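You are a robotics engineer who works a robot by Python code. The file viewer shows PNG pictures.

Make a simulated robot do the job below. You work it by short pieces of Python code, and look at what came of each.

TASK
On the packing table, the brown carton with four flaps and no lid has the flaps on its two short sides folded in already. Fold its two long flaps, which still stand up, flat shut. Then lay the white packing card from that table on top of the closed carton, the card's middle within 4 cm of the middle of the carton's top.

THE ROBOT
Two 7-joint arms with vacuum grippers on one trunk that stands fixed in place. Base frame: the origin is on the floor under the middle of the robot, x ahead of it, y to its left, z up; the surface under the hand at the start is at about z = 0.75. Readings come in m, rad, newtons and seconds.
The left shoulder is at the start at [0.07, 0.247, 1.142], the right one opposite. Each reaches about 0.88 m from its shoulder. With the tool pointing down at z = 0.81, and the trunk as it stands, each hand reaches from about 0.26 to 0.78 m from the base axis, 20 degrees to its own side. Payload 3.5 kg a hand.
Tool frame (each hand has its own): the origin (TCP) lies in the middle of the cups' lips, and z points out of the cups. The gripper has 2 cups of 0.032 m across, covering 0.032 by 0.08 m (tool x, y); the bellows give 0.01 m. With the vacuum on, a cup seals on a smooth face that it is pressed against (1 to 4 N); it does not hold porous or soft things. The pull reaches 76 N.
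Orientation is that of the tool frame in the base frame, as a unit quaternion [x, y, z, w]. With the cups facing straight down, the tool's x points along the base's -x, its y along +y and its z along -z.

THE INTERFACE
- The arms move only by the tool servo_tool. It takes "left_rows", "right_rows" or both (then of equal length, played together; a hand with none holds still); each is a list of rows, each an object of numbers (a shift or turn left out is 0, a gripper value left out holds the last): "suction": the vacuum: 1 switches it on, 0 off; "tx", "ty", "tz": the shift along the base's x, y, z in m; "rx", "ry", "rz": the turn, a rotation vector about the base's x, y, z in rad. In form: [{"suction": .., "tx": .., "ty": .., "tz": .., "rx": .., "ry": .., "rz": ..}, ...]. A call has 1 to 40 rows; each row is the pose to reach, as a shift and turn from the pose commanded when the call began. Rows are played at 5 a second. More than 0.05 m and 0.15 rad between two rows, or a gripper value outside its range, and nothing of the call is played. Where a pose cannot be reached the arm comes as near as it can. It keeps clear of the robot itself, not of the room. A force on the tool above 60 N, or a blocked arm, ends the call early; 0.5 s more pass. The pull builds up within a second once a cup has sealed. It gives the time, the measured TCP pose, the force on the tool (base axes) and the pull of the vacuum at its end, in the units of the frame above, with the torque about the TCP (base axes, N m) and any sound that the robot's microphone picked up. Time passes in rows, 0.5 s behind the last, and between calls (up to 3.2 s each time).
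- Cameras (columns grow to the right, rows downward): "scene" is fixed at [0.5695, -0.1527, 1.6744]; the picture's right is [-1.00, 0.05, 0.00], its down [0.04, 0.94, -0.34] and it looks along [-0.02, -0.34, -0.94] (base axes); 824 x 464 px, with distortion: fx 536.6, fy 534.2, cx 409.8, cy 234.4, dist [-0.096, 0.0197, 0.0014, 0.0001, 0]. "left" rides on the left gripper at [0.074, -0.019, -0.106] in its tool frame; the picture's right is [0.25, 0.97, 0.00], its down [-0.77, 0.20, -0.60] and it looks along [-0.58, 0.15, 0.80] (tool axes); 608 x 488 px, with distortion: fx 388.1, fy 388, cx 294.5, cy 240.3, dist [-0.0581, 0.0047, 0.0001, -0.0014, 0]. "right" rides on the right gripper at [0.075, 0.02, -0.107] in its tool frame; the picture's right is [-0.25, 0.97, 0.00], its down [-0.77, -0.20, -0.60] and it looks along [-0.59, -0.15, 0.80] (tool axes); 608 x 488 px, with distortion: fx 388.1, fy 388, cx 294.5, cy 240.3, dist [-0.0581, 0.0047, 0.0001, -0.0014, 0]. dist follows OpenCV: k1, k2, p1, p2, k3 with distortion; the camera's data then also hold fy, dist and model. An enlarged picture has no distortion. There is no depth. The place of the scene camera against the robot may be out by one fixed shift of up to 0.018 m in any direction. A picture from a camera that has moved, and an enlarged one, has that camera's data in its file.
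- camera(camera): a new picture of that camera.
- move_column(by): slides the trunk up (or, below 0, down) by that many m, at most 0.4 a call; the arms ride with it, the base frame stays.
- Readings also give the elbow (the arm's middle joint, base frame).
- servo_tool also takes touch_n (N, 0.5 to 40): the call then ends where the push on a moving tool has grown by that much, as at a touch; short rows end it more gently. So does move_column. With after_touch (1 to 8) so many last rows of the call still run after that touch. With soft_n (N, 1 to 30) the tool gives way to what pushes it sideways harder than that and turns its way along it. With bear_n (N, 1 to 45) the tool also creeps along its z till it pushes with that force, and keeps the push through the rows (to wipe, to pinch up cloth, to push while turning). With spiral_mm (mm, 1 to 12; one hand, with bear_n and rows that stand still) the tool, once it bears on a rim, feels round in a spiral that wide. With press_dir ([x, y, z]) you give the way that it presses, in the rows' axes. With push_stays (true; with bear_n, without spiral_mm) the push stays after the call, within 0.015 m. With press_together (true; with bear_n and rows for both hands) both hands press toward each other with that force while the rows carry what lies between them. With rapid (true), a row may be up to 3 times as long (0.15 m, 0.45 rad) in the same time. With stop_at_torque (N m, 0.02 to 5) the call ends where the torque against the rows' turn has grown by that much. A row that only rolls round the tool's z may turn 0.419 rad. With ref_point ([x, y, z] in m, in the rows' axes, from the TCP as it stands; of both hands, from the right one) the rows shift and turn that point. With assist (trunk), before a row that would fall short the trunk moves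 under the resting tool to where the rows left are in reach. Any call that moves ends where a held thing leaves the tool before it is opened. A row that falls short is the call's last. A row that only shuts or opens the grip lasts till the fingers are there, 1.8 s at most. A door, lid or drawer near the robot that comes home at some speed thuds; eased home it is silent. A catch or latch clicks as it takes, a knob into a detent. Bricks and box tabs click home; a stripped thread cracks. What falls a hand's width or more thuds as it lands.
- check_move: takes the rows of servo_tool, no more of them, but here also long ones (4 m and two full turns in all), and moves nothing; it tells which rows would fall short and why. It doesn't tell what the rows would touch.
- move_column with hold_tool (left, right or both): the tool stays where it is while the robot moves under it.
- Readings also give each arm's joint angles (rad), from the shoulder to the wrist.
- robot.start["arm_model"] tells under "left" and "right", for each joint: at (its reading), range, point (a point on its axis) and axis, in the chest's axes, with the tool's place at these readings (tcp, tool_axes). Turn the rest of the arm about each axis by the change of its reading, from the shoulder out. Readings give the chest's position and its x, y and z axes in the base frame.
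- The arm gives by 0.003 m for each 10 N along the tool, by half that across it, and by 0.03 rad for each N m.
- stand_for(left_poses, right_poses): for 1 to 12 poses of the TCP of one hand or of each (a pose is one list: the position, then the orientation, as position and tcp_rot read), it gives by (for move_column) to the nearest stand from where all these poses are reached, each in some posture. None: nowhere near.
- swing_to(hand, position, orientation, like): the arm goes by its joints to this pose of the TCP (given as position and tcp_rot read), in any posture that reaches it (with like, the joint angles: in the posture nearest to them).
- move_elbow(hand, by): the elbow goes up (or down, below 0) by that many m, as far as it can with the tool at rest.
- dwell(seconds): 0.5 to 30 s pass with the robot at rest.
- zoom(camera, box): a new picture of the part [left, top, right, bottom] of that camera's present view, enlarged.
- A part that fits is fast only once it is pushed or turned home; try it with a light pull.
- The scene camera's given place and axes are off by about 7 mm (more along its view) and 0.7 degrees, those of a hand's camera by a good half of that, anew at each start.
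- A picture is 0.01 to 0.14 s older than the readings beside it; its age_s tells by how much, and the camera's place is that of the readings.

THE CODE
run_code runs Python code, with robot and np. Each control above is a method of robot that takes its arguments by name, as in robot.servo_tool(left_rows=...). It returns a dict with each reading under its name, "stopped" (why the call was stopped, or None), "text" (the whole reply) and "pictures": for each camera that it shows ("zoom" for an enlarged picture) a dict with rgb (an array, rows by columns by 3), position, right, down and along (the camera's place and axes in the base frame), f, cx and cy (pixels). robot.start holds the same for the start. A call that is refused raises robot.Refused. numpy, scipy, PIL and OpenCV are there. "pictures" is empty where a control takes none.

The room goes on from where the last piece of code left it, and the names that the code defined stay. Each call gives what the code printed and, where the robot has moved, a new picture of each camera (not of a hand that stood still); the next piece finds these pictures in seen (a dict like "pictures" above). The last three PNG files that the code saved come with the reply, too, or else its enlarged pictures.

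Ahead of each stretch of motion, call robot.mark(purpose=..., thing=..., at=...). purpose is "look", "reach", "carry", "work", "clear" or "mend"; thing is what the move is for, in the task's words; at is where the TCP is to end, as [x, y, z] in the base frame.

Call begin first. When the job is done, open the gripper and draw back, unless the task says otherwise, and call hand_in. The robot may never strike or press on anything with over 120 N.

Request:
begin()

```text
The code runs in /workdir/runs/start0.
time: 0.0
left_position: [0.5322, -0.0722, 1.0773]
left_tcp_rot: [-0.001, 1.0, 0.0, 0.0]
left_ft_force: [0.3, 0.1, 0.1]
left_moment: [0.0, 0.01, -0.03]
left_pull: 0.0
left_joint angles: [2.389, -0.26, 0.859, 1.283, 0.826, -1.004, 0.073]
left_elbow: [0.3148, 0.132, 1.3774]
right_position: [0.3967, -0.467, 1.1621]
right_tcp_rot: [0.0, 1.0, 0.0, -0.001]
right_ft_force: [-0.2, -0.5, -0.4]
right_moment: [-0.02, -0.01, -0.01]
right_pull: 0.1
right_joint angles: [2.663, -0.162, -1.147, 1.876, -0.981, -0.958, -0.204]
right_elbow: [0.2461, -0.2147, 1.4535]
trunk travel left (down, up): [-0.638, 0.202]
chest position: [0.0004, 0.0003, 1.1419]
chest axes: [[1.0, 0.0002, -0.0001], [-0.0002, 1.0, 0.0002], [0.0001, -0.0002, 1.0]]
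at 0 s; pictures: scene, right, left
```

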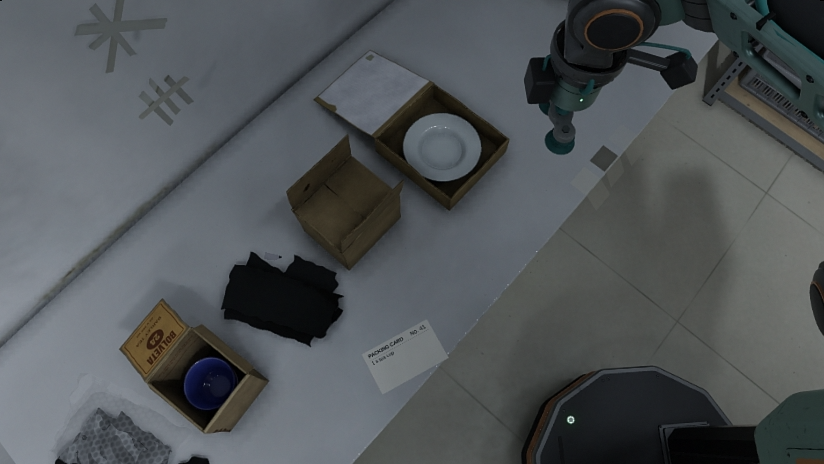

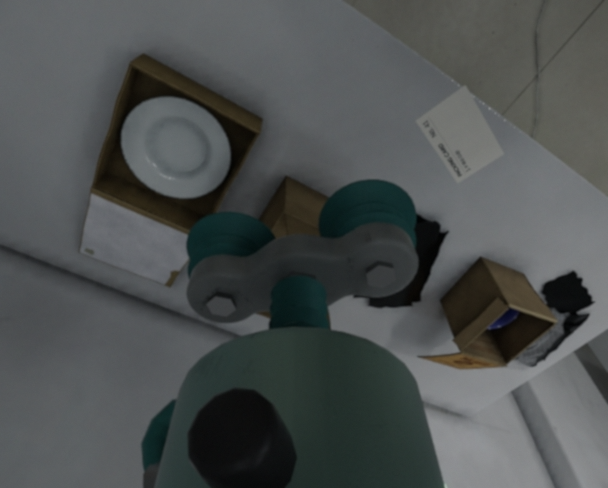

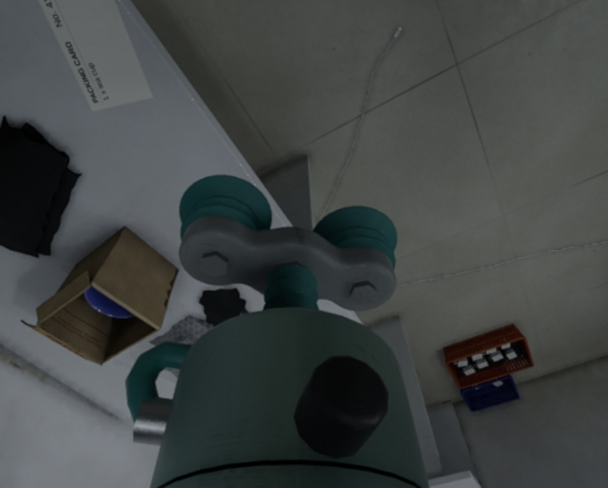

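```python
import json
print(robot.start.keys())
for k,p in robot.start['pictures'].items():
    print(k,{a:(b if a!='rgb' else b.shape) for a,b in p.items()})
print(robot.start['arm_model'])
z=robot.zoom(camera='scene',box=[270,120,430,280])
print({a:(b if a!='rgb' else b.shape) for a,b in z['pictures']['zoom'].items()})
z1=z['pictures']['zoom']
z=robot.zoom(camera='scene',box=[345,300,465,410]); z2=z['pictures']['zoom']
z=robot.zoom(camera='right',box=[220,140,380,340]); z3=z['pictures']['zoom']
```

```text
dict_keys(['stopped', 'text', 'time', 'left_position', 'left_tcp_rot', 'left_ft_force', 'left_moment', 'left_pull', 'left_joint angles', 'left_elbow', 'right_position', 'right_tcp_rot', 'right_ft_force', 'right_moment', 'right_pull', 'right_joint angles', 'right_elbow', 'trunk travel left (down, up)', 'chest position', 'chest axes', 'pictures', 'arm_model'])
scene {'position': array([ 0.5695, -0.1527,  1.6744]), 'right': array([-0.9989,  0.0463,  0.    ]), 'down': array([ 0.0436,  0.9393, -0.3403]), 'along': array([-0.0158, -0.3399, -0.9403]), 'f': 536.6, 'cx': 409.8, 'cy': 234.4, 'fy': 534.2, 'dist': array([-0.096 ,  0.0197,  0.0014,  0.0001,  0.    ]), 'model': 'radial', 'age_s': 0.04, 'rgb': (464, 824, 3)}
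right {'position': array([ 0.3224, -0.4456,  1.2702]), 'right': array([ 2.521e-01,  9.677e-01, -7.000e-04]), 'down': array([ 0.7723, -0.2006,  0.6028]), 'along': array([ 0.5831, -0.1525, -0.7979]), 'f': 388.1, 'cx': 294.5, 'cy': 240.3, 'fy': 388.0, 'dist': array([-0.0581,  0.0047,  0.0001, -0.0014,  0.    ]), 'model': 'radial', 'age_s': 0.028, 'rgb': (488, 608, 3)}
left {'position': array([ 0.4566, -0.0921,  1.1831]), 'right': array([-0.2516,  0.9678,  0.0012]), 'down': array([0.7713, 0.1998, 0.6044]), 'along': array([ 0.5846,  0.153 , -0.7967]), 'f': 388.1, 'cx': 294.5, 'cy': 240.3, 'fy': 388.0, 'dist': array([-0.0581,  0.0047,  0.0001, -0.0014,  0.    ]), 'model': 'radial', 'age_s': 0.027, 'rgb': (488, 608, 3)}
{'left': {'at': [2.3897, -0.25988, 0.85853, 1.28299, 0.82537, -1.00444, 0.07261], 'range': [[-1.15192, 2.96706], [-0.40143, 2.56563], [-2.56563, 2.56563], [0.03491, 2.51327], [-1.46608, 1.46608], [-2.00713, 2.00713], [-3.00197, 3.00197]], 'point': [[0.0698, 0.1744, 0.0001], [0.0698, 0.2469, 0.0], [0.1406, 0.2194, 0.0757], [0.3163, 0.1324, 0.234], [0.4655, -0.0671, 0.167], [0.5309, -0.0719, 0.1254], [0.5309, -0.0719, 0.0704]], 'axis': [[0.0, -1.0, 0.0002], [-0.7305, 0.0001, 0.683], [-0.66, 0.2569, -0.706], [0.6676, 0.6315, -0.3943], [0.5351, -0.0387, 0.8439], [-0.0724, -0.9974, 0.0001], [-0.0001, 0.0001, 1.0]], 'slides': [False, False, False, False, False, False, False], 'tcp': [0.5309, -0.0719, -0.0646], 'tool_axes': [[-1.0, -0.0002, -0.0001], [-0.0002, 1.0, -0.0001], [0.0001, -0.0001, -1.0]]}, 'right': {'at': [2.66285, -0.16232, -1.14668, 1.87588, -0.98122, -0.95836, -0.2049], 'range': [[-1.15192, 2.96706], [-0.40143, 2.56563], [-2.56563, 2.56563], [0.03491, 2.51327], [-1.46608, 1.46608], [-2.00713, 2.00713], [-3.00197, 3.00197]], 'point': [[0.0698, -0.174, 0.0001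], [0.0698, -0.2465, 0.0001], [0.1185, -0.2292, 0.094], [0.2457, -0.2167, 0.3112], [0.334, -0.4524, 0.255], [0.3962, -0.4653, 0.2103], [0.3962, -0.4654, 0.1553]], 'axis': [[0.0, -1.0, 0.0002], [0.8877, -0.0001, -0.4605], [0.4544, 0.1618, 0.876], [0.7784, 0.406, -0.4788], [-0.5636, 0.1158, -0.8179], [-0.2029, -0.9792, 0.0011], [-0.0008, -0.001, -1.0]], 'slides': [False, False, False, False, False, False, False], 'tcp': [0.3961, -0.4655, 0.0203], 'tool_axes': [[-1.0, -0.0006, 0.0008], [-0.0006, 1.0, -0.001], [-0.0008, -0.001, -1.0]]}}
{'position': array([ 0.5695, -0.1527,  1.6744]), 'right': array([-0.9989,  0.0463,  0.    ]), 'down': array([ 0.0436,  0.9393, -0.3403]), 'along': array([-0.0158, -0.3399, -0.9403]), 'f': 1519.2, 'cx': 583.3, 'cy': 329.3, 'age_s': 0.04, 'rgb': (460, 824, 3)}
at 0 s; pictures: 002_zoom.png, 003_zoom.png, 004_zoom.png
```

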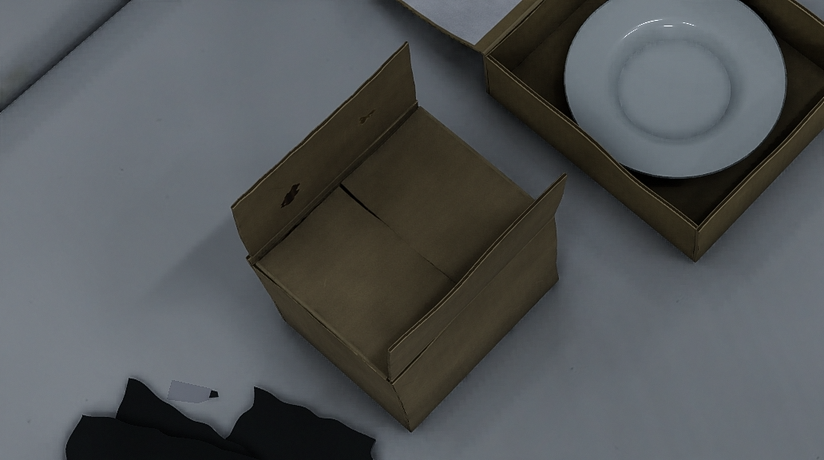

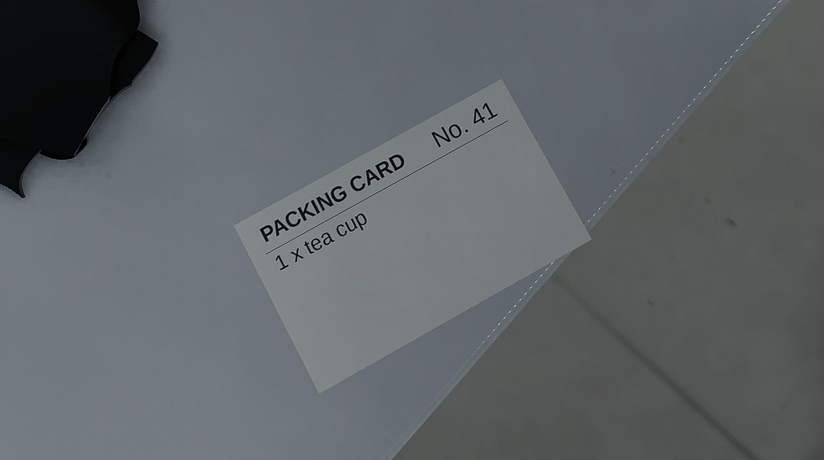

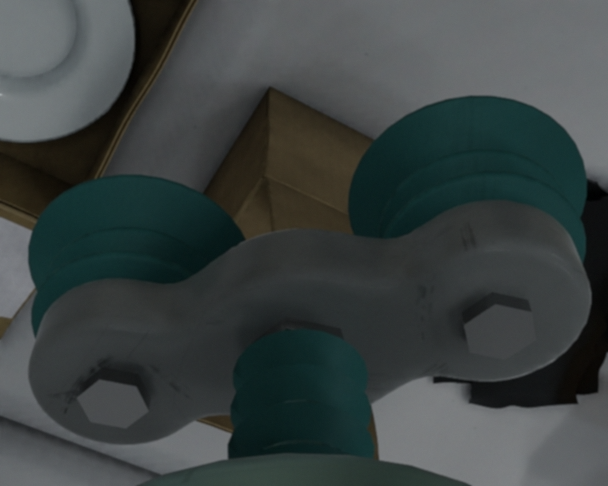

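```python
import cv2
from PIL import Image
def ray(p,u,v):
    if 'dist' in p:
        K=np.array([[p['f'],0,p['cx']],[0,p.get('fy',p['f']),p['cy']],[0,0,1]])
        x,y=cv2.undistortPoints(np.array([[[u,v]]],float),K,np.array(p['dist']))[0,0]
    else:
        x=(u-p['cx'])/p['f']; y=(v-p['cy'])/p['f']
    d=np.array(p['along'])+x*np.array(p['right'])+y*np.array(p['down'])
    return np.array(p['position']),d/np.linalg.norm(d)
def onz(p,u,v,z):
    o,d=ray(p,u,v); return o+d*(z-o[2])/d[2]
def proj(p,X):
    X=np.atleast_2d(X)-p['position']
    c=np.stack([X@p['right'],X@p['down'],X@p['along']],1)
    K=np.array([[p['f'],0,p['cx']],[0,p.get('fy',p['f']),p['cy']],[0,0,1]])
    return cv2.projectPoints(c,np.zeros(3),np.zeros(3),K,np.array(p.get('dist',np.zeros(5))))[0][:,0]
def tri(*rs):
    A=np.zeros((3,3));b=np.zeros(3)
    for o,d in rs:
        M=np.eye(3)-np.outer(d,d);A+=M;b+=M@o
    X=np.linalg.solve(A,b)
    return X,[round(float(np.linalg.norm(np.cross(X-o,d))),4) for o,d in rs]
def save(p,n,g=0.6):
    a=p['rgb'].astype(float)/255
    Image.fromarray((np.clip(a**g*1.15,0,1)*255).astype(np.uint8)).save(n)
np.set_printoptions(precision=4,suppress=True)
za=robot.zoom(camera='scene',box=[280,130,410,205])['pictures']['zoom']; save(za,'a.png')
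zb=robot.zoom(camera='scene',box=[280,195,410,272])['pictures']['zoom']; save(zb,'b.png')
zc=robot.zoom(camera='right',box=[395,75,525,195])['pictures']['zoom']; save(zc,'c.png')
```

```text
at 0 s; pictures: a.png, b.png, c.png
```

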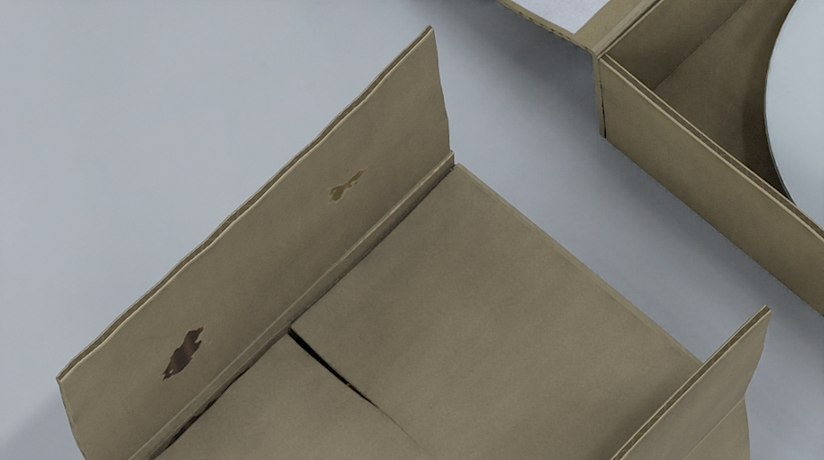

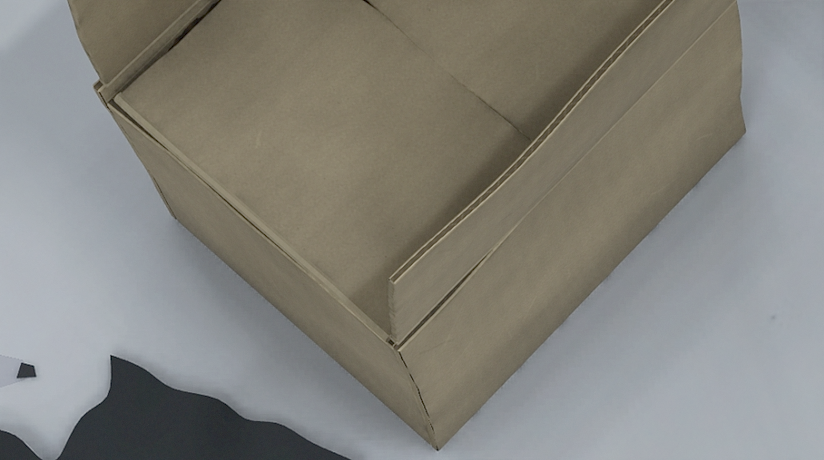

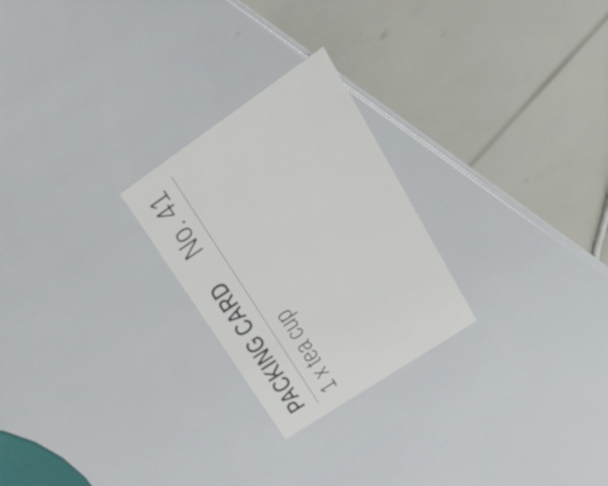

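```python
S=robot.start['pictures']
cs=[(234,226),(502,79),(592,239),(319,393)]
cr=[(286,438),(120.5,193.5),(324,46),(477,321)]
cl=[(92,110),None,None,(152,97)]
for a,b,c in zip(cs,cr,cl):
    print(tri(ray(z2,*a),ray(zc,*b)), onz(z2,*a,.75), onz(zc,*b,.75))
    if c: print('   L',tri(ray(z2,*a),ray(S['left'],*c)),tri(ray(zc,*b),ray(S['left'],*c)),onz(S['left'],*c,.75))
print('carton bottom', tri(ray(zb,745,131),ray(z3,270,87)), onz(zb,745,131,.75),onz(z3,270,87,.75))
for q in [(745,131),(438,450),(175,218)]: print(onz(zb,*q,.75))
print('platebox', tri(ray(z1,697,228),ray(S['right'],262,120)))
```

```text
(array([ 0.6484, -0.2755,  0.7605]), [0.0054, 0.0054]) [ 0.6459 -0.2726  0.75  ] [ 0.6591 -0.2759  0.75  ]
   L (array([ 0.6444, -0.2704,  0.7674]), [0.0, 0.0]) (array([ 0.6532, -0.2771,  0.7543]), [0.0027, 0.0027]) [ 0.6523 -0.2778  0.75  ]
(array([ 0.5357, -0.3304,  0.7622]), [0.0055, 0.0055]) [ 0.5317 -0.3285  0.75  ] [ 0.5448 -0.3317  0.75  ]
(array([ 0.5034, -0.2632,  0.7608]), [0.0057, 0.0057]) [ 0.4984 -0.2605  0.75  ] [ 0.5115 -0.2632  0.75  ]
(array([ 0.6161, -0.2084,  0.7607]), [0.0057, 0.0057]) [ 0.6127 -0.2048  0.75  ] [ 0.6266 -0.2074  0.75  ]
   L (array([ 0.6112, -0.2037,  0.7771]), [0.0005, 0.0005]) (array([ 0.6206, -0.2103,  0.7566]), [0.0019, 0.0019]) [ 0.6212 -0.2115  0.75  ]
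carton bottom (array([ 0.5705, -0.5198,  0.7676]), [0.0044, 0.0044]) [ 0.5687 -0.5225  0.75  ] [ 0.5819 -0.5266  0.75  ]
[ 0.5687 -0.5225  0.75  ]
[ 0.6658 -0.4229  0.75  ]
[ 0.7469 -0.5016  0.75  ]
platebox (array([ 0.4785, -0.5308,  0.7973]), [0.0035, 0.0035])
at 0 s; pictures: none, as the robot has not moved
```

```python
zd=robot.zoom(camera='scene',box=[500,60,620,165])['pictures']['zoom']; save(zd,'a.png')
P=np.array(robot.start['right_position'])
print(proj(zd,[P,P+[0,.024,0],P+[0,-.024,0],P+[0.016,-.024,0],P+[0,.024,.03],P+[0,-.024,.03]]))
ze=robot.zoom(camera='left',box=[0,0,200,160])['pictures']['zoom']; save(ze,'b.png')
zf=robot.zoom(camera='right',box=[60,40,360,340])['pictures']['zoom']; save(zf,'c.png')
```

```text
[[371.2577 265.4217]
 [383.9257 345.3558]
 [358.9345 187.6632]
 [299.3266 190.0373]
 [415.0636 283.3591]
 [387.949  119.6498]]
at 0 s; pictures: a.png, b.png, c.png
```

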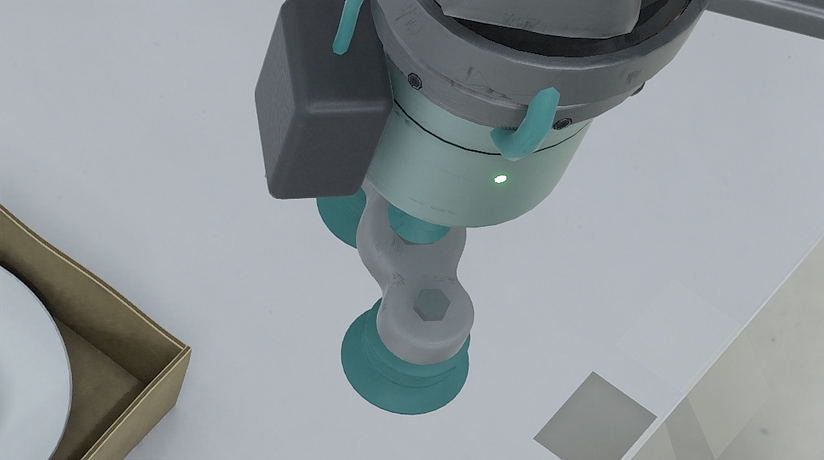

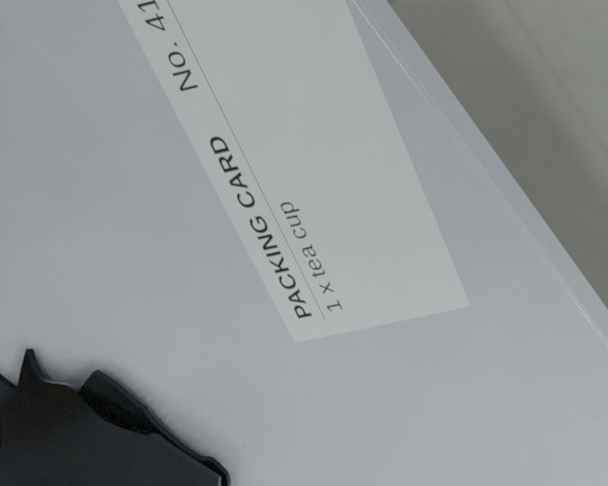

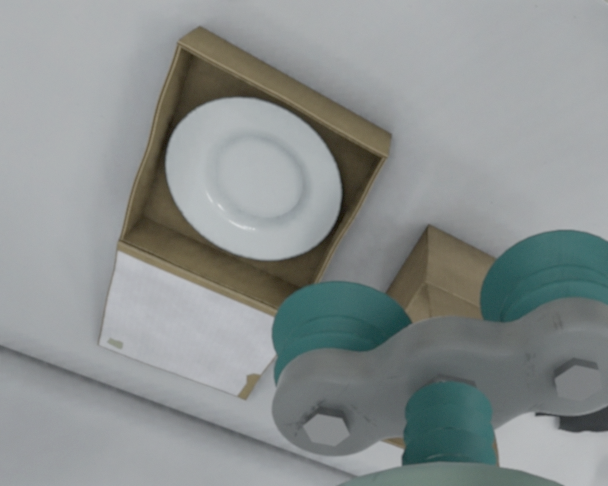

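```python
from scipy.optimize import least_squares
from scipy.spatial.transform import Rotation as Rot
def adj(p,c):
    q=dict(p); R=Rot.from_rotvec(c[3:6]).as_matrix()
    q['position']=np.array(p['position'])+c[:3]
    for k in('right','down','along'): q[k]=R@np.array(p[k])
    return q
def boxpts(b,zt):
    cx,cy,th,L,W,H,F,a1,a2=b
    u=np.array([np.cos(th),np.sin(th),0]); v=np.array([-np.sin(th),np.cos(th),0]); C=np.array([cx,cy,zt]); Z=np.array([0,0,1.])
    d={}
    for su,nu in((1,'p'),(-1,'m')):
        for sv,nv,a in((1,'n',a1),(-1,'f',a2)):
            B=C+su*L/2*u+sv*W/2*v
            d['B'+nu+nv]=B; d['T'+nu+nv]=B+H*Z
            d['F'+nu+nv]=B+H*Z+F*(np.cos(a)*Z+np.sin(a)*sv*v)-su*u*.002
    return d
obs=[('s',zb,'Bmn',(745,131)),('s',zb,'Bpn',(438,450)),('s',zb,'Bpf',(174,218)),
('s',zb,'Tpn',(397,348)),('s',zb,'Tpf',(96,87)),('s',za,'Tmf',(452,152)),
('s',za,'Fmf',(431,26)),('s',za,'Fpf',(57,379)),('s',za,'Fmn',(769,307)),('s',zb,'Fpn',(392,280)),
('r',z3,'Bmn',(270,87)),('r',z3,'Tmn',(265,177))]
for i in range(4):
    obs+= [('s',z2,'c%d'%i,cs[i]),('r',zc,'c%d'%i,cr[i])]
obs+=[('l',ze,'c0',(295,343)),('l',ze,'c3',(471,305)),('s',zd,'cup',(405,357)),
('s',z1,'p0',(697,228)),('r',zf,'p0',(388,157)),('s',z1,'p0b',(696,261)),('r',zf,'p0b',(392,135)),
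('s',zd,'p1',(190,348)),('r',zf,'p1',(178,41))]
def unpack(x):
    cams={'s':x[0:6],'r':x[6:12],'l':x[12:18]}; zt=x[18]
    pts=boxpts(x[19:28],zt)
    cx,cy,th,L,W=x[28:33]
    u=np.array([np.cos(th),np.sin(th),0]); v=np.array([-np.sin(th),np.cos(th),0]); C=np.array([cx,cy,zt+.001])
    for i,(a,b) in enumerate([(1,-1),(-1,-1),(-1,1),(1,1)]): pts['c%d'%i]=C+a*L/2*u+b*W/2*v
    pts['cup']=P+[0,.024,0]; pts['p0']=x[33:36]; pts['p0b']=np.array([x[33],x[34],zt]); pts['p1']=np.array([x[36],x[37],x[35]])
    return cams,pts
def res(x):
    cams,pts=unpack(x); r=[]
    for c,p,n,uv in obs:
        r+=list((proj(adj(p,cams[c]),pts[n])[0]-uv)/p['f']/0.0015)
    r+=list(x[0:3]/.01)+list(x[3:6]/.008)+list(x[6:9]/.003)+list(x[9:12]/.005)+list(x[12:15]/.003)+list(x[15:18]/.005)+[(x[18]-.75)/.01]
    return np.array(r)
x0=np.r_[np.zeros(18),.755,.66,-.51,.8,.14,.115,.1,.057,0,0,.58,-.27,.46,.127,.076,.48,-.53,.8,.38,-.65]
s=least_squares(res,x0); x=s.x
sd=np.sqrt(np.diag(np.linalg.inv(s.jac.T@s.jac)))
print(s.cost); print(x[:18]); print('zt',x[18],sd[18]); print('box',x[19:28],sd[19:28]); print('card',x[28:33],sd[28:33]); print(x[33:])
print(np.round(s.fun,1))
cams,pts=unpack(x)
for k,v_ in pts.items(): print(k,v_)
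```

```text
6.2026365525946945
[ 0.0012 -0.0047 -0.0002  0.0001 -0.0073 -0.0011 -0.0017 -0.0002 -0.0004
 -0.0001  0.0035  0.0008 -0.0002  0.0003  0.001  -0.0007 -0.0006 -0.0003]
zt 0.7518407666563095 0.005587967047883793
box [ 0.6657 -0.5166  0.7924  0.1395  0.1139  0.103   0.0782  0.1652 -0.0868] [0.0032 0.0031 0.0065 0.0016 0.0016 0.0019 0.0042 0.0182 0.0263]
card [ 0.5799 -0.271   0.4529  0.1264  0.0751] [0.0026 0.0022 0.0054 0.0014 0.0009]
[ 0.4868 -0.5344  0.8025  0.368  -0.6528]
[ 0.1  0.  -0.5  0.2 -0.4 -0.5 -1.  -0.3  1.2  0.3 -0.5 -0.2 -0.3  0.4
 -0.4  0.3  0.1 -0.4  0.7 -0.4 -0.4 -0.8  0.5 -0.   0.2 -0.1  0.3  0.4
  0.1  0.   0.4 -0.2 -0.1 -0.2 -0.2  0.2  0.1 -0.2 -0.1 -0.1 -0.5  0.1
  0.5 -0.1  0.2 -0.1  0.9  1.  -0.4  0.2 -0.9  0.1 -0.1 -0.1  0.4  0.
  0.   0.2  0.1 -0.5 -0.   0.  -0.9 -0.1 -0.6 -0.1 -0.1 -0.   0.7  0.2
 -0.1  0.1  0.3 -0.1 -0.1 -0.1  0.2]
Bpn [ 0.6741 -0.427   0.7518]
Tpn [ 0.6741 -0.427   0.8548]
Fpn [ 0.6635 -0.4194  0.9319]
Bpf [ 0.7552 -0.507   0.7518]
Tpf [ 0.7552 -0.507   0.8548]
Fpf [ 0.749  -0.5036  0.9327]
Bmn [ 0.5761 -0.5263  0.7518]
Tmn [ 0.5761 -0.5263  0.8548]
Fmn [ 0.5684 -0.5158  0.9319]
Bmf [ 0.6573 -0.6063  0.7518]
Tmf [ 0.6573 -0.6063  0.8548]
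Fmf [ 0.6539 -0.6001  0.9327]
c0 [ 0.6531 -0.2771  0.7528]
c1 [ 0.5395 -0.3324  0.7528]
c2 [ 0.5066 -0.2649  0.7528]
c3 [ 0.6203 -0.2096  0.7528]
cup [ 0.3967 -0.443   1.1621]
p0 [ 0.4868 -0.5344  0.8025]
p0b [ 0.4868 -0.5344  0.7518]
p1 [ 0.368  -0.6528  0.8025]
at 0 s; pictures: none, as the robot has not moved
```

```python
zg=robot.zoom(camera='right',box=[245,275,345,355])['pictures']['zoom']
def overlay(p,pts,n,edges=None,g=.6):
    a=(np.clip((p['rgb']/255.)**g*1.15,0,1)*255).astype(np.uint8).copy()
    E=edges or [('Tpn','Tmn'),('Tpf','Tmf'),('Tpn','Tpf'),('Tmn','Tmf'),('Fpn','Fmn'),('Fpf','Fmf'),('Tpn','Fpn'),('Tmn','Fmn'),('Tpf','Fpf'),('Tmf','Fmf'),('Bpn','Bmn'),('Bpn','Tpn'),('Bmn','Tmn'),('Bpn','Bpf')]
    for e in E:
        q=proj(p,[pts[e[0]],pts[e[1]]]); cv2.line(a,tuple(np.round(q[0]).astype(int).tolist()),tuple(np.round(q[1]).astype(int).tolist()),(255,0,0),1)
    Image.fromarray(a).save(n)
overlay(adj(zg,cams['r']),pts,'a.png')
overlay(adj(z1,cams['s']),pts,'b.png')
overlay(adj(z3,cams['r']),pts,'c.png')
C=np.array([x[19],x[20],0]); th=x[21]
U=np.array([np.cos(th),np.sin(th),0]); V=np.array([-np.sin(th),np.cos(th),0]); Z=np.array([0,0,1.])
def W(u,v,z): return C+u*U+v*V+z*Z
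def loc(X): X=np.array(X)-C; return np.array([X@U,X@V,X[2]])
R0=Rot.from_matrix(np.stack([V,U,-Z],1))
def ori(lean):  # lean>0: cups point outward (-v)
    return Rot.from_rotvec(-U*np.radians(lean))*R0
print(ori(20).apply([0,0,1])@V)
for (u,v,z,l) in [(0,.1,.9,20),(0,.02,.86,0),(0,0,.86,0),(0,-.02,.86,0),(-.02,-.02,.86,0),(0,-.085,.9,15),(0,-.085,.9,20),(0,-.085,.9,25),(-.02,-.085,.9,15),(-.02,-.085,.9,20)]:
    r=robot.stand_for(right_poses=[list(W(u,v,z))+list(ori(l).as_quat())])
    print(u,v,z,l,r['text'])
```

```text
-0.34202014332566877
0 0.1 0.9 20 by: 0.0
0 0.02 0.86 0 by: -0.1
0 0 0.86 0 by: -0.1
0 -0.02 0.86 0 by: None
-0.02 -0.02 0.86 0 by: None
0 -0.085 0.9 15 by: None
0 -0.085 0.9 20 by: None
0 -0.085 0.9 25 by: None
-0.02 -0.085 0.9 15 by: None
-0.02 -0.085 0.9 20 by: None
at 0 s; pictures: scene, a.png, b.png, c.png
```

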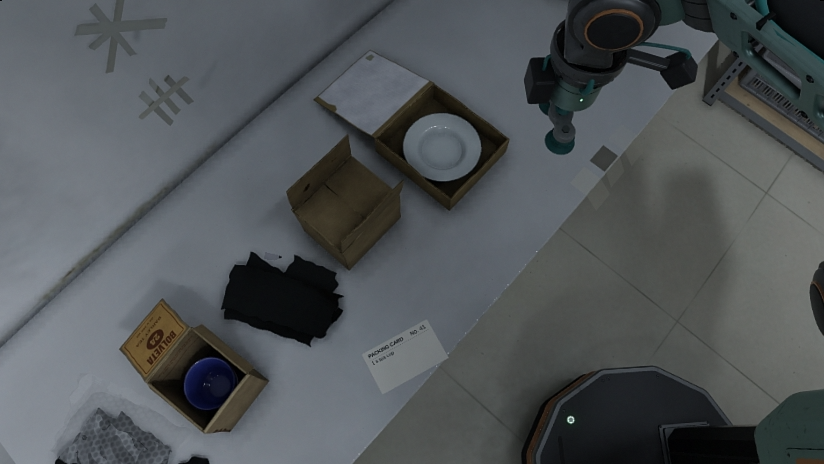

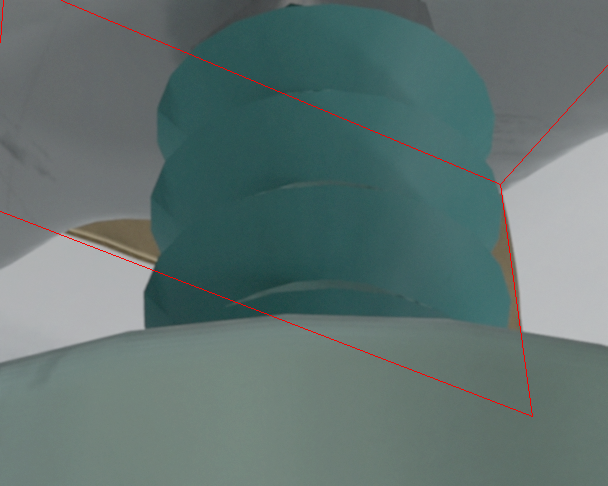

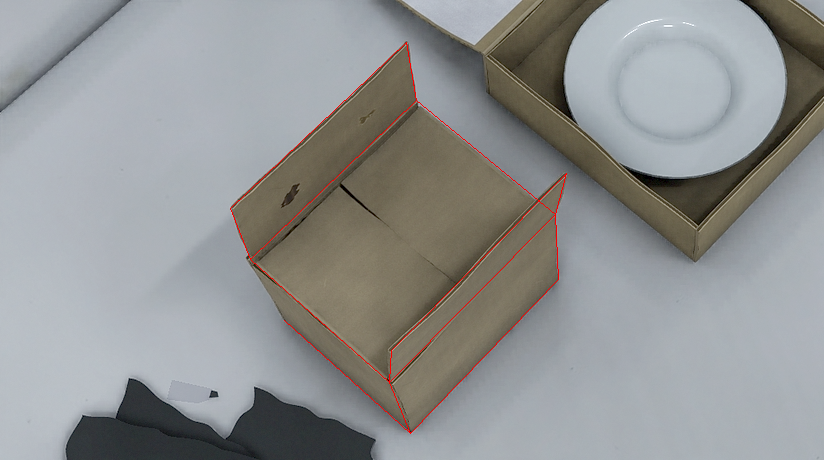

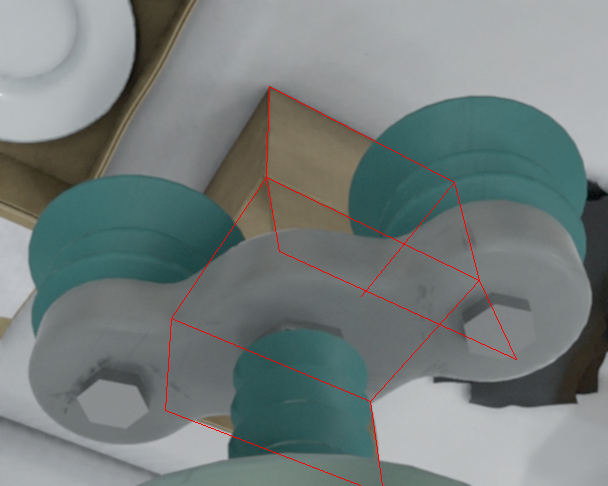

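```python
AM=robot.start['arm_model']['right']
q0=np.array(AM['at']); rng=np.array(AM['range']); PT=np.array(AM['point']); AX=np.array(AM['axis']); AX/=np.linalg.norm(AX,axis=1)[:,None]
def fk(q,ch=1.1419):
    R=np.eye(3); t=np.zeros(3); js=[]
    for i in range(7):
        js.append(R@PT[i]+t+[0,0,ch])
        Ri=Rot.from_rotvec(AX[i]*(q[i]-q0[i])).as_matrix()
        t=t+R@(PT[i]-Ri@PT[i]); R=R@Ri
    return R@np.array(AM['tcp'])+t+[0,0,ch], R@np.array(AM['tool_axes']).T, np.array(js)
def ik(p,Rr,qi=None,ch=1.1419,m=0.05):
    qi=q0 if qi is None else qi
    def f(q):
        a,b,_=fk(q,ch)
        return np.r_[a-p,0.2*(Rot.from_matrix(b)*Rr.inv()).as_rotvec(),1e-3*(q-qi)]
    s=least_squares(f,np.clip(qi,rng[:,0]+m+1e-4,rng[:,1]-m-1e-4),bounds=(rng[:,0]+m,rng[:,1]-m))
    return s.x,np.linalg.norm(s.fun[:6])
for e in np.arange(0.05,1.3,.1):
    q=q0.copy(); q[3]=e
    out=[]
    for q5 in(-1.4,-.7,0,.7):
        q[4]=q5; js=fk(q)[2]; out.append(np.linalg.norm(js[5]-js[1]))
    print(round(e,2),np.array(out))
for ch in (1.142,1.04):
  for (u,v,z,l) in [(0,.1,.9,20),(0,.02,.86,0),(0,0,.86,0),(0,-.02,.86,0),(0,-.085,.9,20),(0,-.085,.9,25),(0,-.085,.9,30),(0,-.085,.9,40),(0,-.085,.9,50)]:
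    q,e=ik(W(u,v,z),ori(l),ch=ch); js=fk(q,ch)[2]
    print(ch,u,v,z,l,round(e,4),q,np.linalg.norm(js[5]-js[1]).round(3), robot.stand_for(right_poses=[list(W(u,v,z))+list(ori(l).as_quat())])['text'])
```

```text
0.05 [0.6325 0.6759 0.6923 0.6759]
0.15 [0.634  0.6773 0.6937 0.6773]
0.25 [0.6341 0.6771 0.6933 0.6771]
0.35 [0.6326 0.6751 0.6913 0.6752]
0.45 [0.6295 0.6715 0.6874 0.6716]
0.55 [0.625  0.6663 0.6819 0.6663]
0.65 [0.6189 0.6594 0.6747 0.6594]
0.75 [0.6114 0.6508 0.6658 0.6509]
0.85 [0.6024 0.6407 0.6552 0.6407]
0.95 [0.5919 0.629  0.643  0.629 ]
1.05 [0.58   0.6157 0.6292 0.6157]
1.15 [0.5668 0.6009 0.6138 0.6009]
1.25 [0.5522 0.5846 0.5969 0.5846]
1.142 0 0.1 0.9 20 0.0 [ 2.1012 -0.1314 -0.6976  1.6673 -0.4719 -0.2134  0.7667] 0.507 by: 0.0
1.142 0 0.02 0.86 0 0.0 [ 1.8788  0.3354 -0.3722  0.915  -0.4271 -0.9116  0.6946] 0.642 by: -0.1
1.142 0 0 0.86 0 0.0 [ 1.8158  0.3872 -0.2843  0.763  -0.3541 -1.0101  0.6407] 0.661 by: -0.1
1.142 0 -0.02 0.86 0 0.0 [ 1.7206  0.4316 -0.1647  0.5629 -0.2401 -1.1337  0.547 ] 0.679 by: None
1.142 0 -0.085 0.9 20 0.0 [ 1.7747  0.3674 -0.3969  0.6022 -0.2723 -0.8162  0.6254] 0.676 by: None
1.142 0 -0.085 0.9 25 0.0 [ 1.8201  0.2982 -0.5173  0.7561 -0.3054 -0.6348  0.6859] 0.662 by: None
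1.142 0 -0.085 0.9 30 0.0 [ 1.8425  0.2342 -0.5907  0.8774 -0.2923 -0.4789  0.7143] 0.649 by: 0.0
1.142 0 -0.085 0.9 40 0.0 [ 1.8519  0.1305 -0.6588  1.0572 -0.2042 -0.2155  0.7487] 0.627 by: -0.1
1.142 0 -0.085 0.9 50 0.0 [ 1.832   0.0552 -0.6739  1.1745 -0.0717  0.0052  0.7954] 0.61 by: -0.1
1.04 0 0.1 0.9 20 0.0 [ 2.2868 -0.1644 -0.7603  1.6722 -0.5463 -0.3995  0.7481] 0.504 by: 0.0
1.04 0 0.02 0.86 0 0.0 [ 2.075   0.3199 -0.4034  0.9672 -0.4245 -1.0523  0.683 ] 0.635 by: -0.1
1.04 0 0 0.86 0 0.0 [ 2.0144  0.37   -0.3277  0.8252 -0.3509 -1.1387  0.6302] 0.654 by: -0.1
1.04 0 -0.02 0.86 0 0.0 [ 1.9285  0.4142 -0.234   0.6455 -0.2522 -1.2431  0.5517] 0.673 by: None
1.04 0 -0.085 0.9 20 0.0 [ 1.9507  0.3562 -0.4285  0.6269 -0.2759 -0.9573  0.5941] 0.674 by: None
1.04 0 -0.085 0.9 25 0.0 [ 1.9968  0.286  -0.5503  0.781  -0.328  -0.7758  0.6562] 0.659 by: None
1.04 0 -0.085 0.9 30 0.0 [ 2.0197  0.2179 -0.6335  0.906  -0.3339 -0.6152  0.686 ] 0.645 by: 0.0
1.04 0 -0.085 0.9 40 0.0 [ 2.0312  0.103  -0.7208  1.1008 -0.2743 -0.3382  0.7136] 0.62 by: -0.1
1.04 0 -0.085 0.9 50 0.0 [ 2.016   0.0171 -0.7497  1.2396 -0.1663 -0.1003  0.7468] 0.598 by: -0.1
at 0 s; pictures: scene
```

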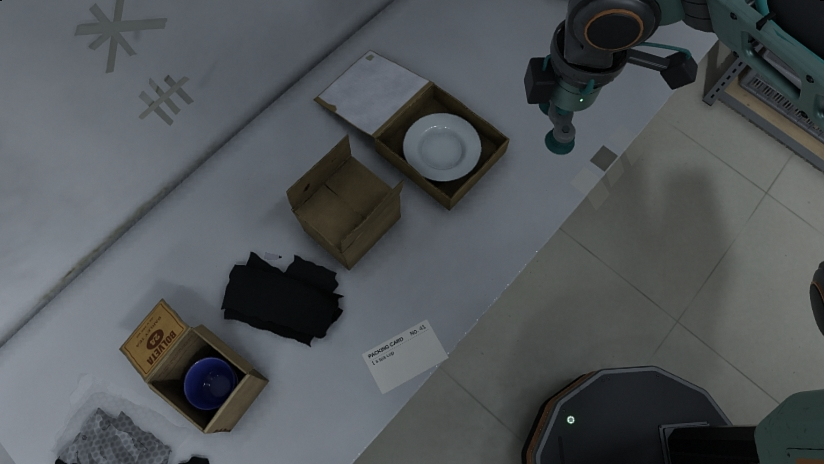

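```python
from scipy.spatial.transform import Slerp
cmdP=np.array(robot.start['right_position']); cmdR=Rot.from_quat(robot.start['right_tcp_rot'])
def rows_for(poses,suction=None):
    rows=[]
    for p,r in poses:
        d=p-cmdP; w=(r*cmdR.inv()).as_rotvec()
        row=dict(tx=float(d[0]),ty=float(d[1]),tz=float(d[2]),rx=float(w[0]),ry=float(w[1]),rz=float(w[2]))
        if suction is not None: row['suction']=suction
        rows.append(row)
    return rows
def PL(u,v,z,l): return (W(u,v,z),ori(l))
for l in (15,20,25):
    print(l,robot.check_move(right_rows=rows_for([PL(0,.1,.905,20),PL(0,.01,.86,0),PL(0,-.02,.96,15),PL(0,-.082,.95,l),PL(0,-.082,.91,l),PL(0,-.04,.9,12),PL(0,-.01,.86,0)]))['text'])
Rs=cmdR.as_matrix()
camloc={k:Rs.T@np.array(S['right'][k]) for k in('right','down','along')}; camloc['position']=Rs.T@(S['right']['position']-cmdP)
def predcam(p,r):
    q=dict(S['right'])
    for k in('right','down','along'): q[k]=r.apply(camloc[k])
    q['position']=p+r.apply(camloc['position']); return q
ims=[]
for a in [(-.077,.163,1.03,20),(-.04,.13,1.0,20),(-.04,.13,1.0,30),(0,.11,.96,20),(0,.11,.96,30),(0,.11,.91,25)]:
    overlay(predcam(*PL(*a)),pts,'t.png'); ims.append(np.array(Image.open('t.png')))
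Image.fromarray(np.vstack([np.hstack(ims[:3]),np.hstack(ims[3:])])).save('t.png')
```

```text
15 every row is in reach
20 every row is in reach
25 every row is in reach
at 0 s; pictures: scene, t.png
```

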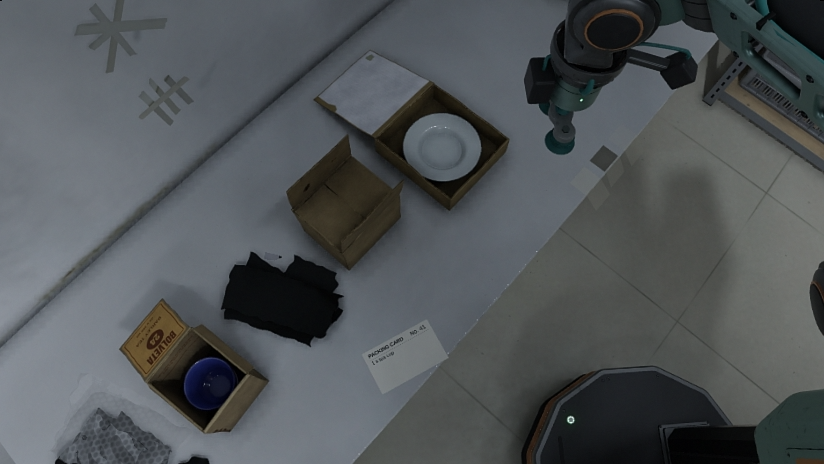

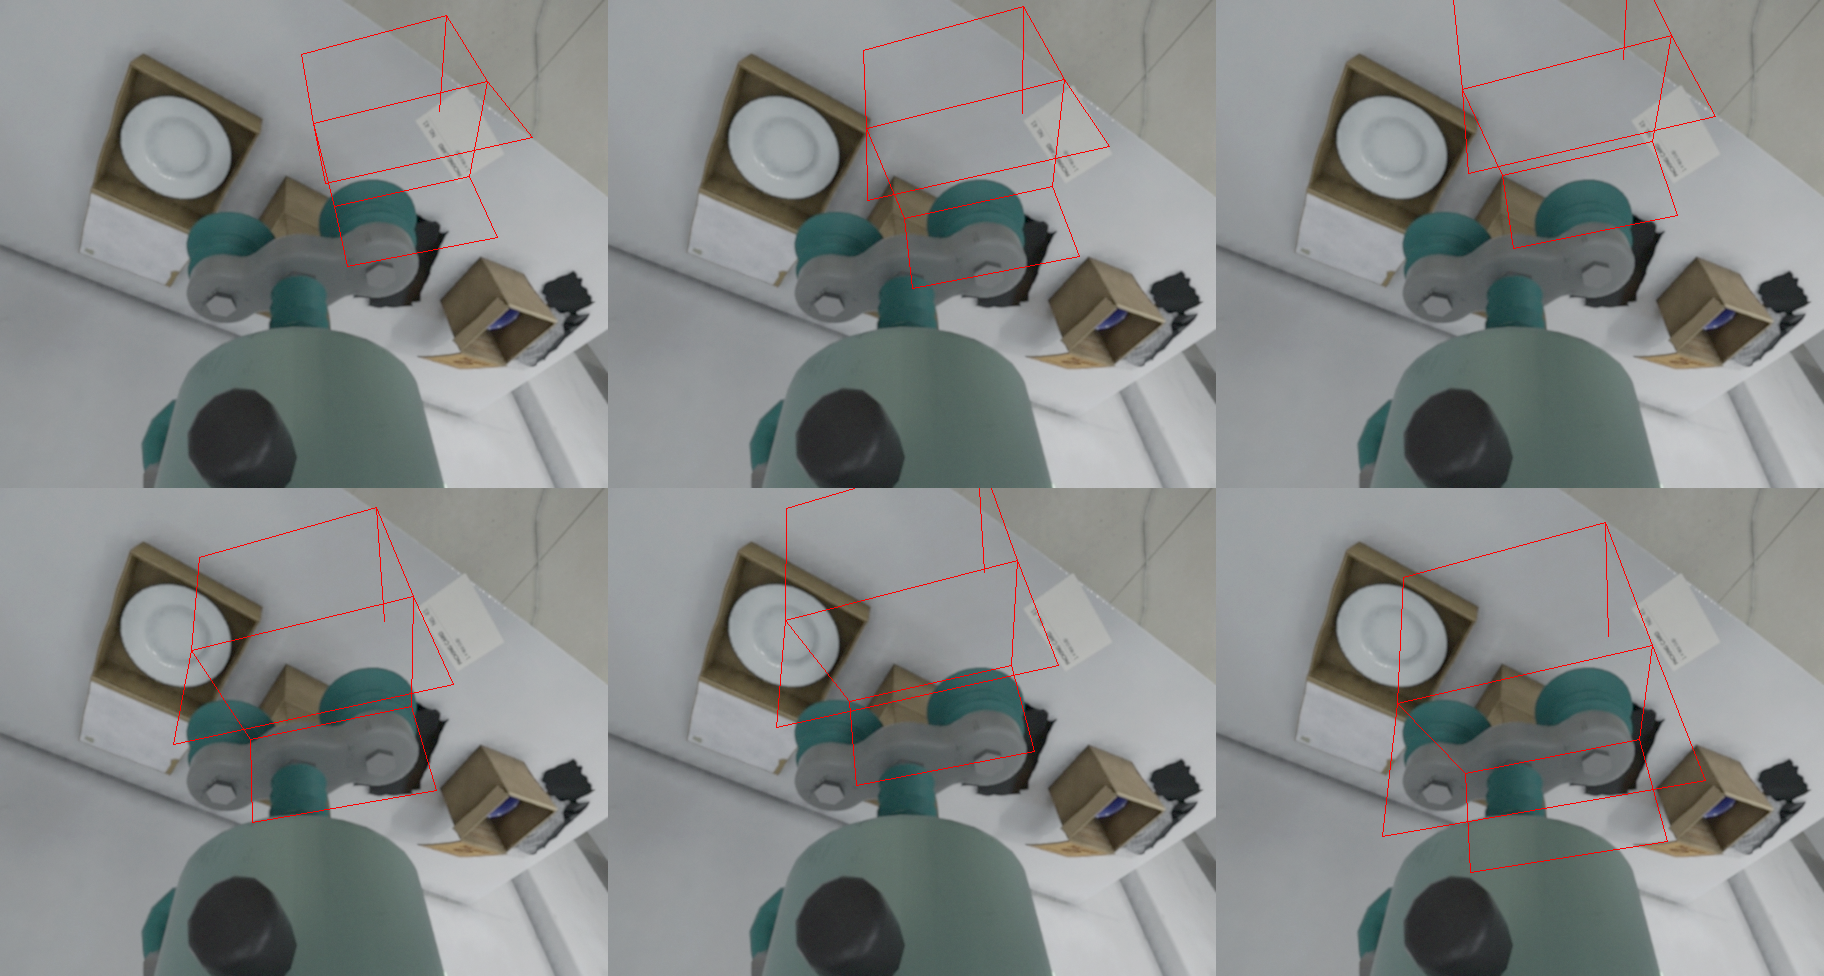

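```python
from scipy.interpolate import PchipInterpolator
def path(way,step=0.035,astep=0.10,n=None,ease=True):
    Ps=[cmdP]+[w[0] for w in way]; Rr=[cmdR]+[w[1] for w in way]
    d=[0]
    for i in range(1,len(Ps)):
        d.append(d[-1]+max(np.linalg.norm(Ps[i]-Ps[i-1])/step,(Rr[i]*Rr[i-1].inv()).magnitude()/astep,1e-3))
    d=np.array(d); n=n or int(np.ceil(d[-1]*1.25))+1
    t=np.arange(1,n+1)/n
    if ease: t=0.4*t+0.6*(3*t*t-2*t**3)
    f=PchipInterpolator(d,np.array(Ps)); g=PchipInterpolator(d,np.array([(r*cmdR.inv()).as_rotvec() for r in Rr]))
    return [(f(a*d[-1]),Rot.from_rotvec(g(a*d[-1]))*cmdR) for a in t]
def show(r):
    p=np.array(r['right_position']); F=np.array(r['right_ft_force']); zz=Rot.from_quat(r['right_tcp_rot']).apply([0,0,1])
    print('t',r['time'],'stopped',r['stopped'],'loc',loc(p),'lean',np.degrees(np.arcsin(-zz@V)).round(1),'Fuvz',np.round([F@U,F@V,F[2]],1),'M',r['right_moment'],'pull',r['right_pull'],'q',r['right_joint angles'],'chest',r['chest position'][2])
    for l in r['text'].splitlines():
        if 'sound' in l or 'heard' in l: print(l)
def play(poses,suction=None,**kw):
    global cmdP,cmdR,last
    r=robot.servo_tool(right_rows=rows_for(poses,suction),**kw); last=r
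    if r['stopped'] or 'bear_n' in kw or 'soft_n' in kw:
        cmdP=np.array(r['right_position']); cmdR=Rot.from_quat(r['right_tcp_rot'])
    else: cmdP,cmdR=poses[-1]
    show(r); return r
tgt=PL(-.035,.13,.995,20)
robot.mark(purpose='reach',thing='near long flap of the carton',at=[float(a) for a in tgt[0]])
r=play(path([tgt]),suction=0)
print(r['text'])
```

```text
t 3.0 stopped None loc [-0.035   0.1318  0.9953] lean 19.8 Fuvz [-0.6  0.9  0.1] M [-0.01, -0.01, 0.03] pull 0.2 q [2.311, -0.216, -0.826, 1.852, -0.593, -0.295, 0.679] chest 1.1419
time: 3.0
left_position: [0.5324, -0.0723, 1.0771]
left_tcp_rot: [-0.001, 1.0, 0.0, 0.0]
left_ft_force: [-0.2, 0.3, 0.2]
left_moment: [0.02, -0.02, 0.01]
left_pull: 0.1
left_joint angles: [2.389, -0.26, 0.859, 1.283, 0.826, -1.005, 0.073]
left_elbow: [0.3148, 0.132, 1.3774]
right_position: [0.5473, -0.449, 0.9953]
right_tcp_rot: [0.372, 0.912, -0.068, 0.158]
right_ft_force: [-1.0, 0.2, 0.1]
right_moment: [-0.01, -0.01, 0.03]
right_pull: 0.2
right_joint angles: [2.311, -0.216, -0.826, 1.852, -0.593, -0.295, 0.679]
right_elbow: [0.3433, -0.1957, 1.3659]
right joints allow a turn about the tool's z of: [2.618, -3.84]
trunk travel left (down, up): [-0.638, 0.202]
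chest position: [0.0004, 0.0004, 1.1419]
chest axes: [[1.0, 0.0, -0.0002], [0.0, 1.0, 0.0001], [0.0002, -0.0001, 1.0]]
at 3 s; pictures: scene, right
```

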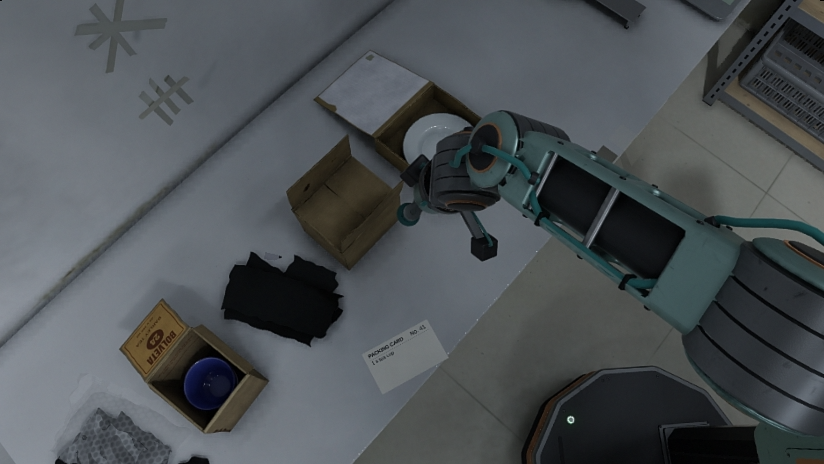

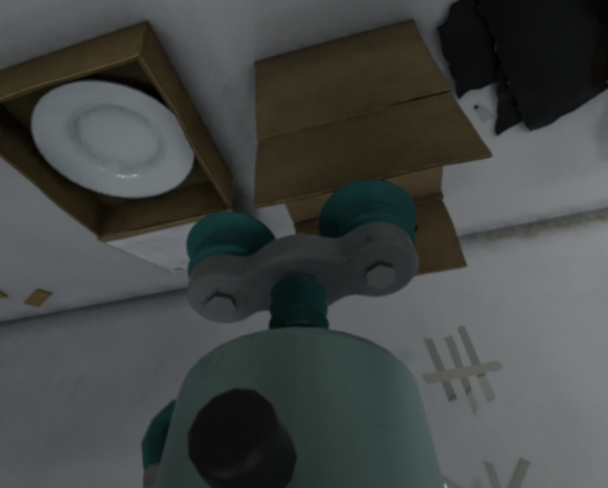

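```python
zh=robot.zoom(camera='right',box=[220,0,520,290])['pictures']['zoom']; save(zh,'a.png')
zi=robot.zoom(camera='right',box=[380,70,510,280])['pictures']['zoom']; save(zi,'b.png')
R1=seen['right']; overlay(R1,pts,'c.png')
```

```text
at 3 s; pictures: a.png, b.png, c.png
```

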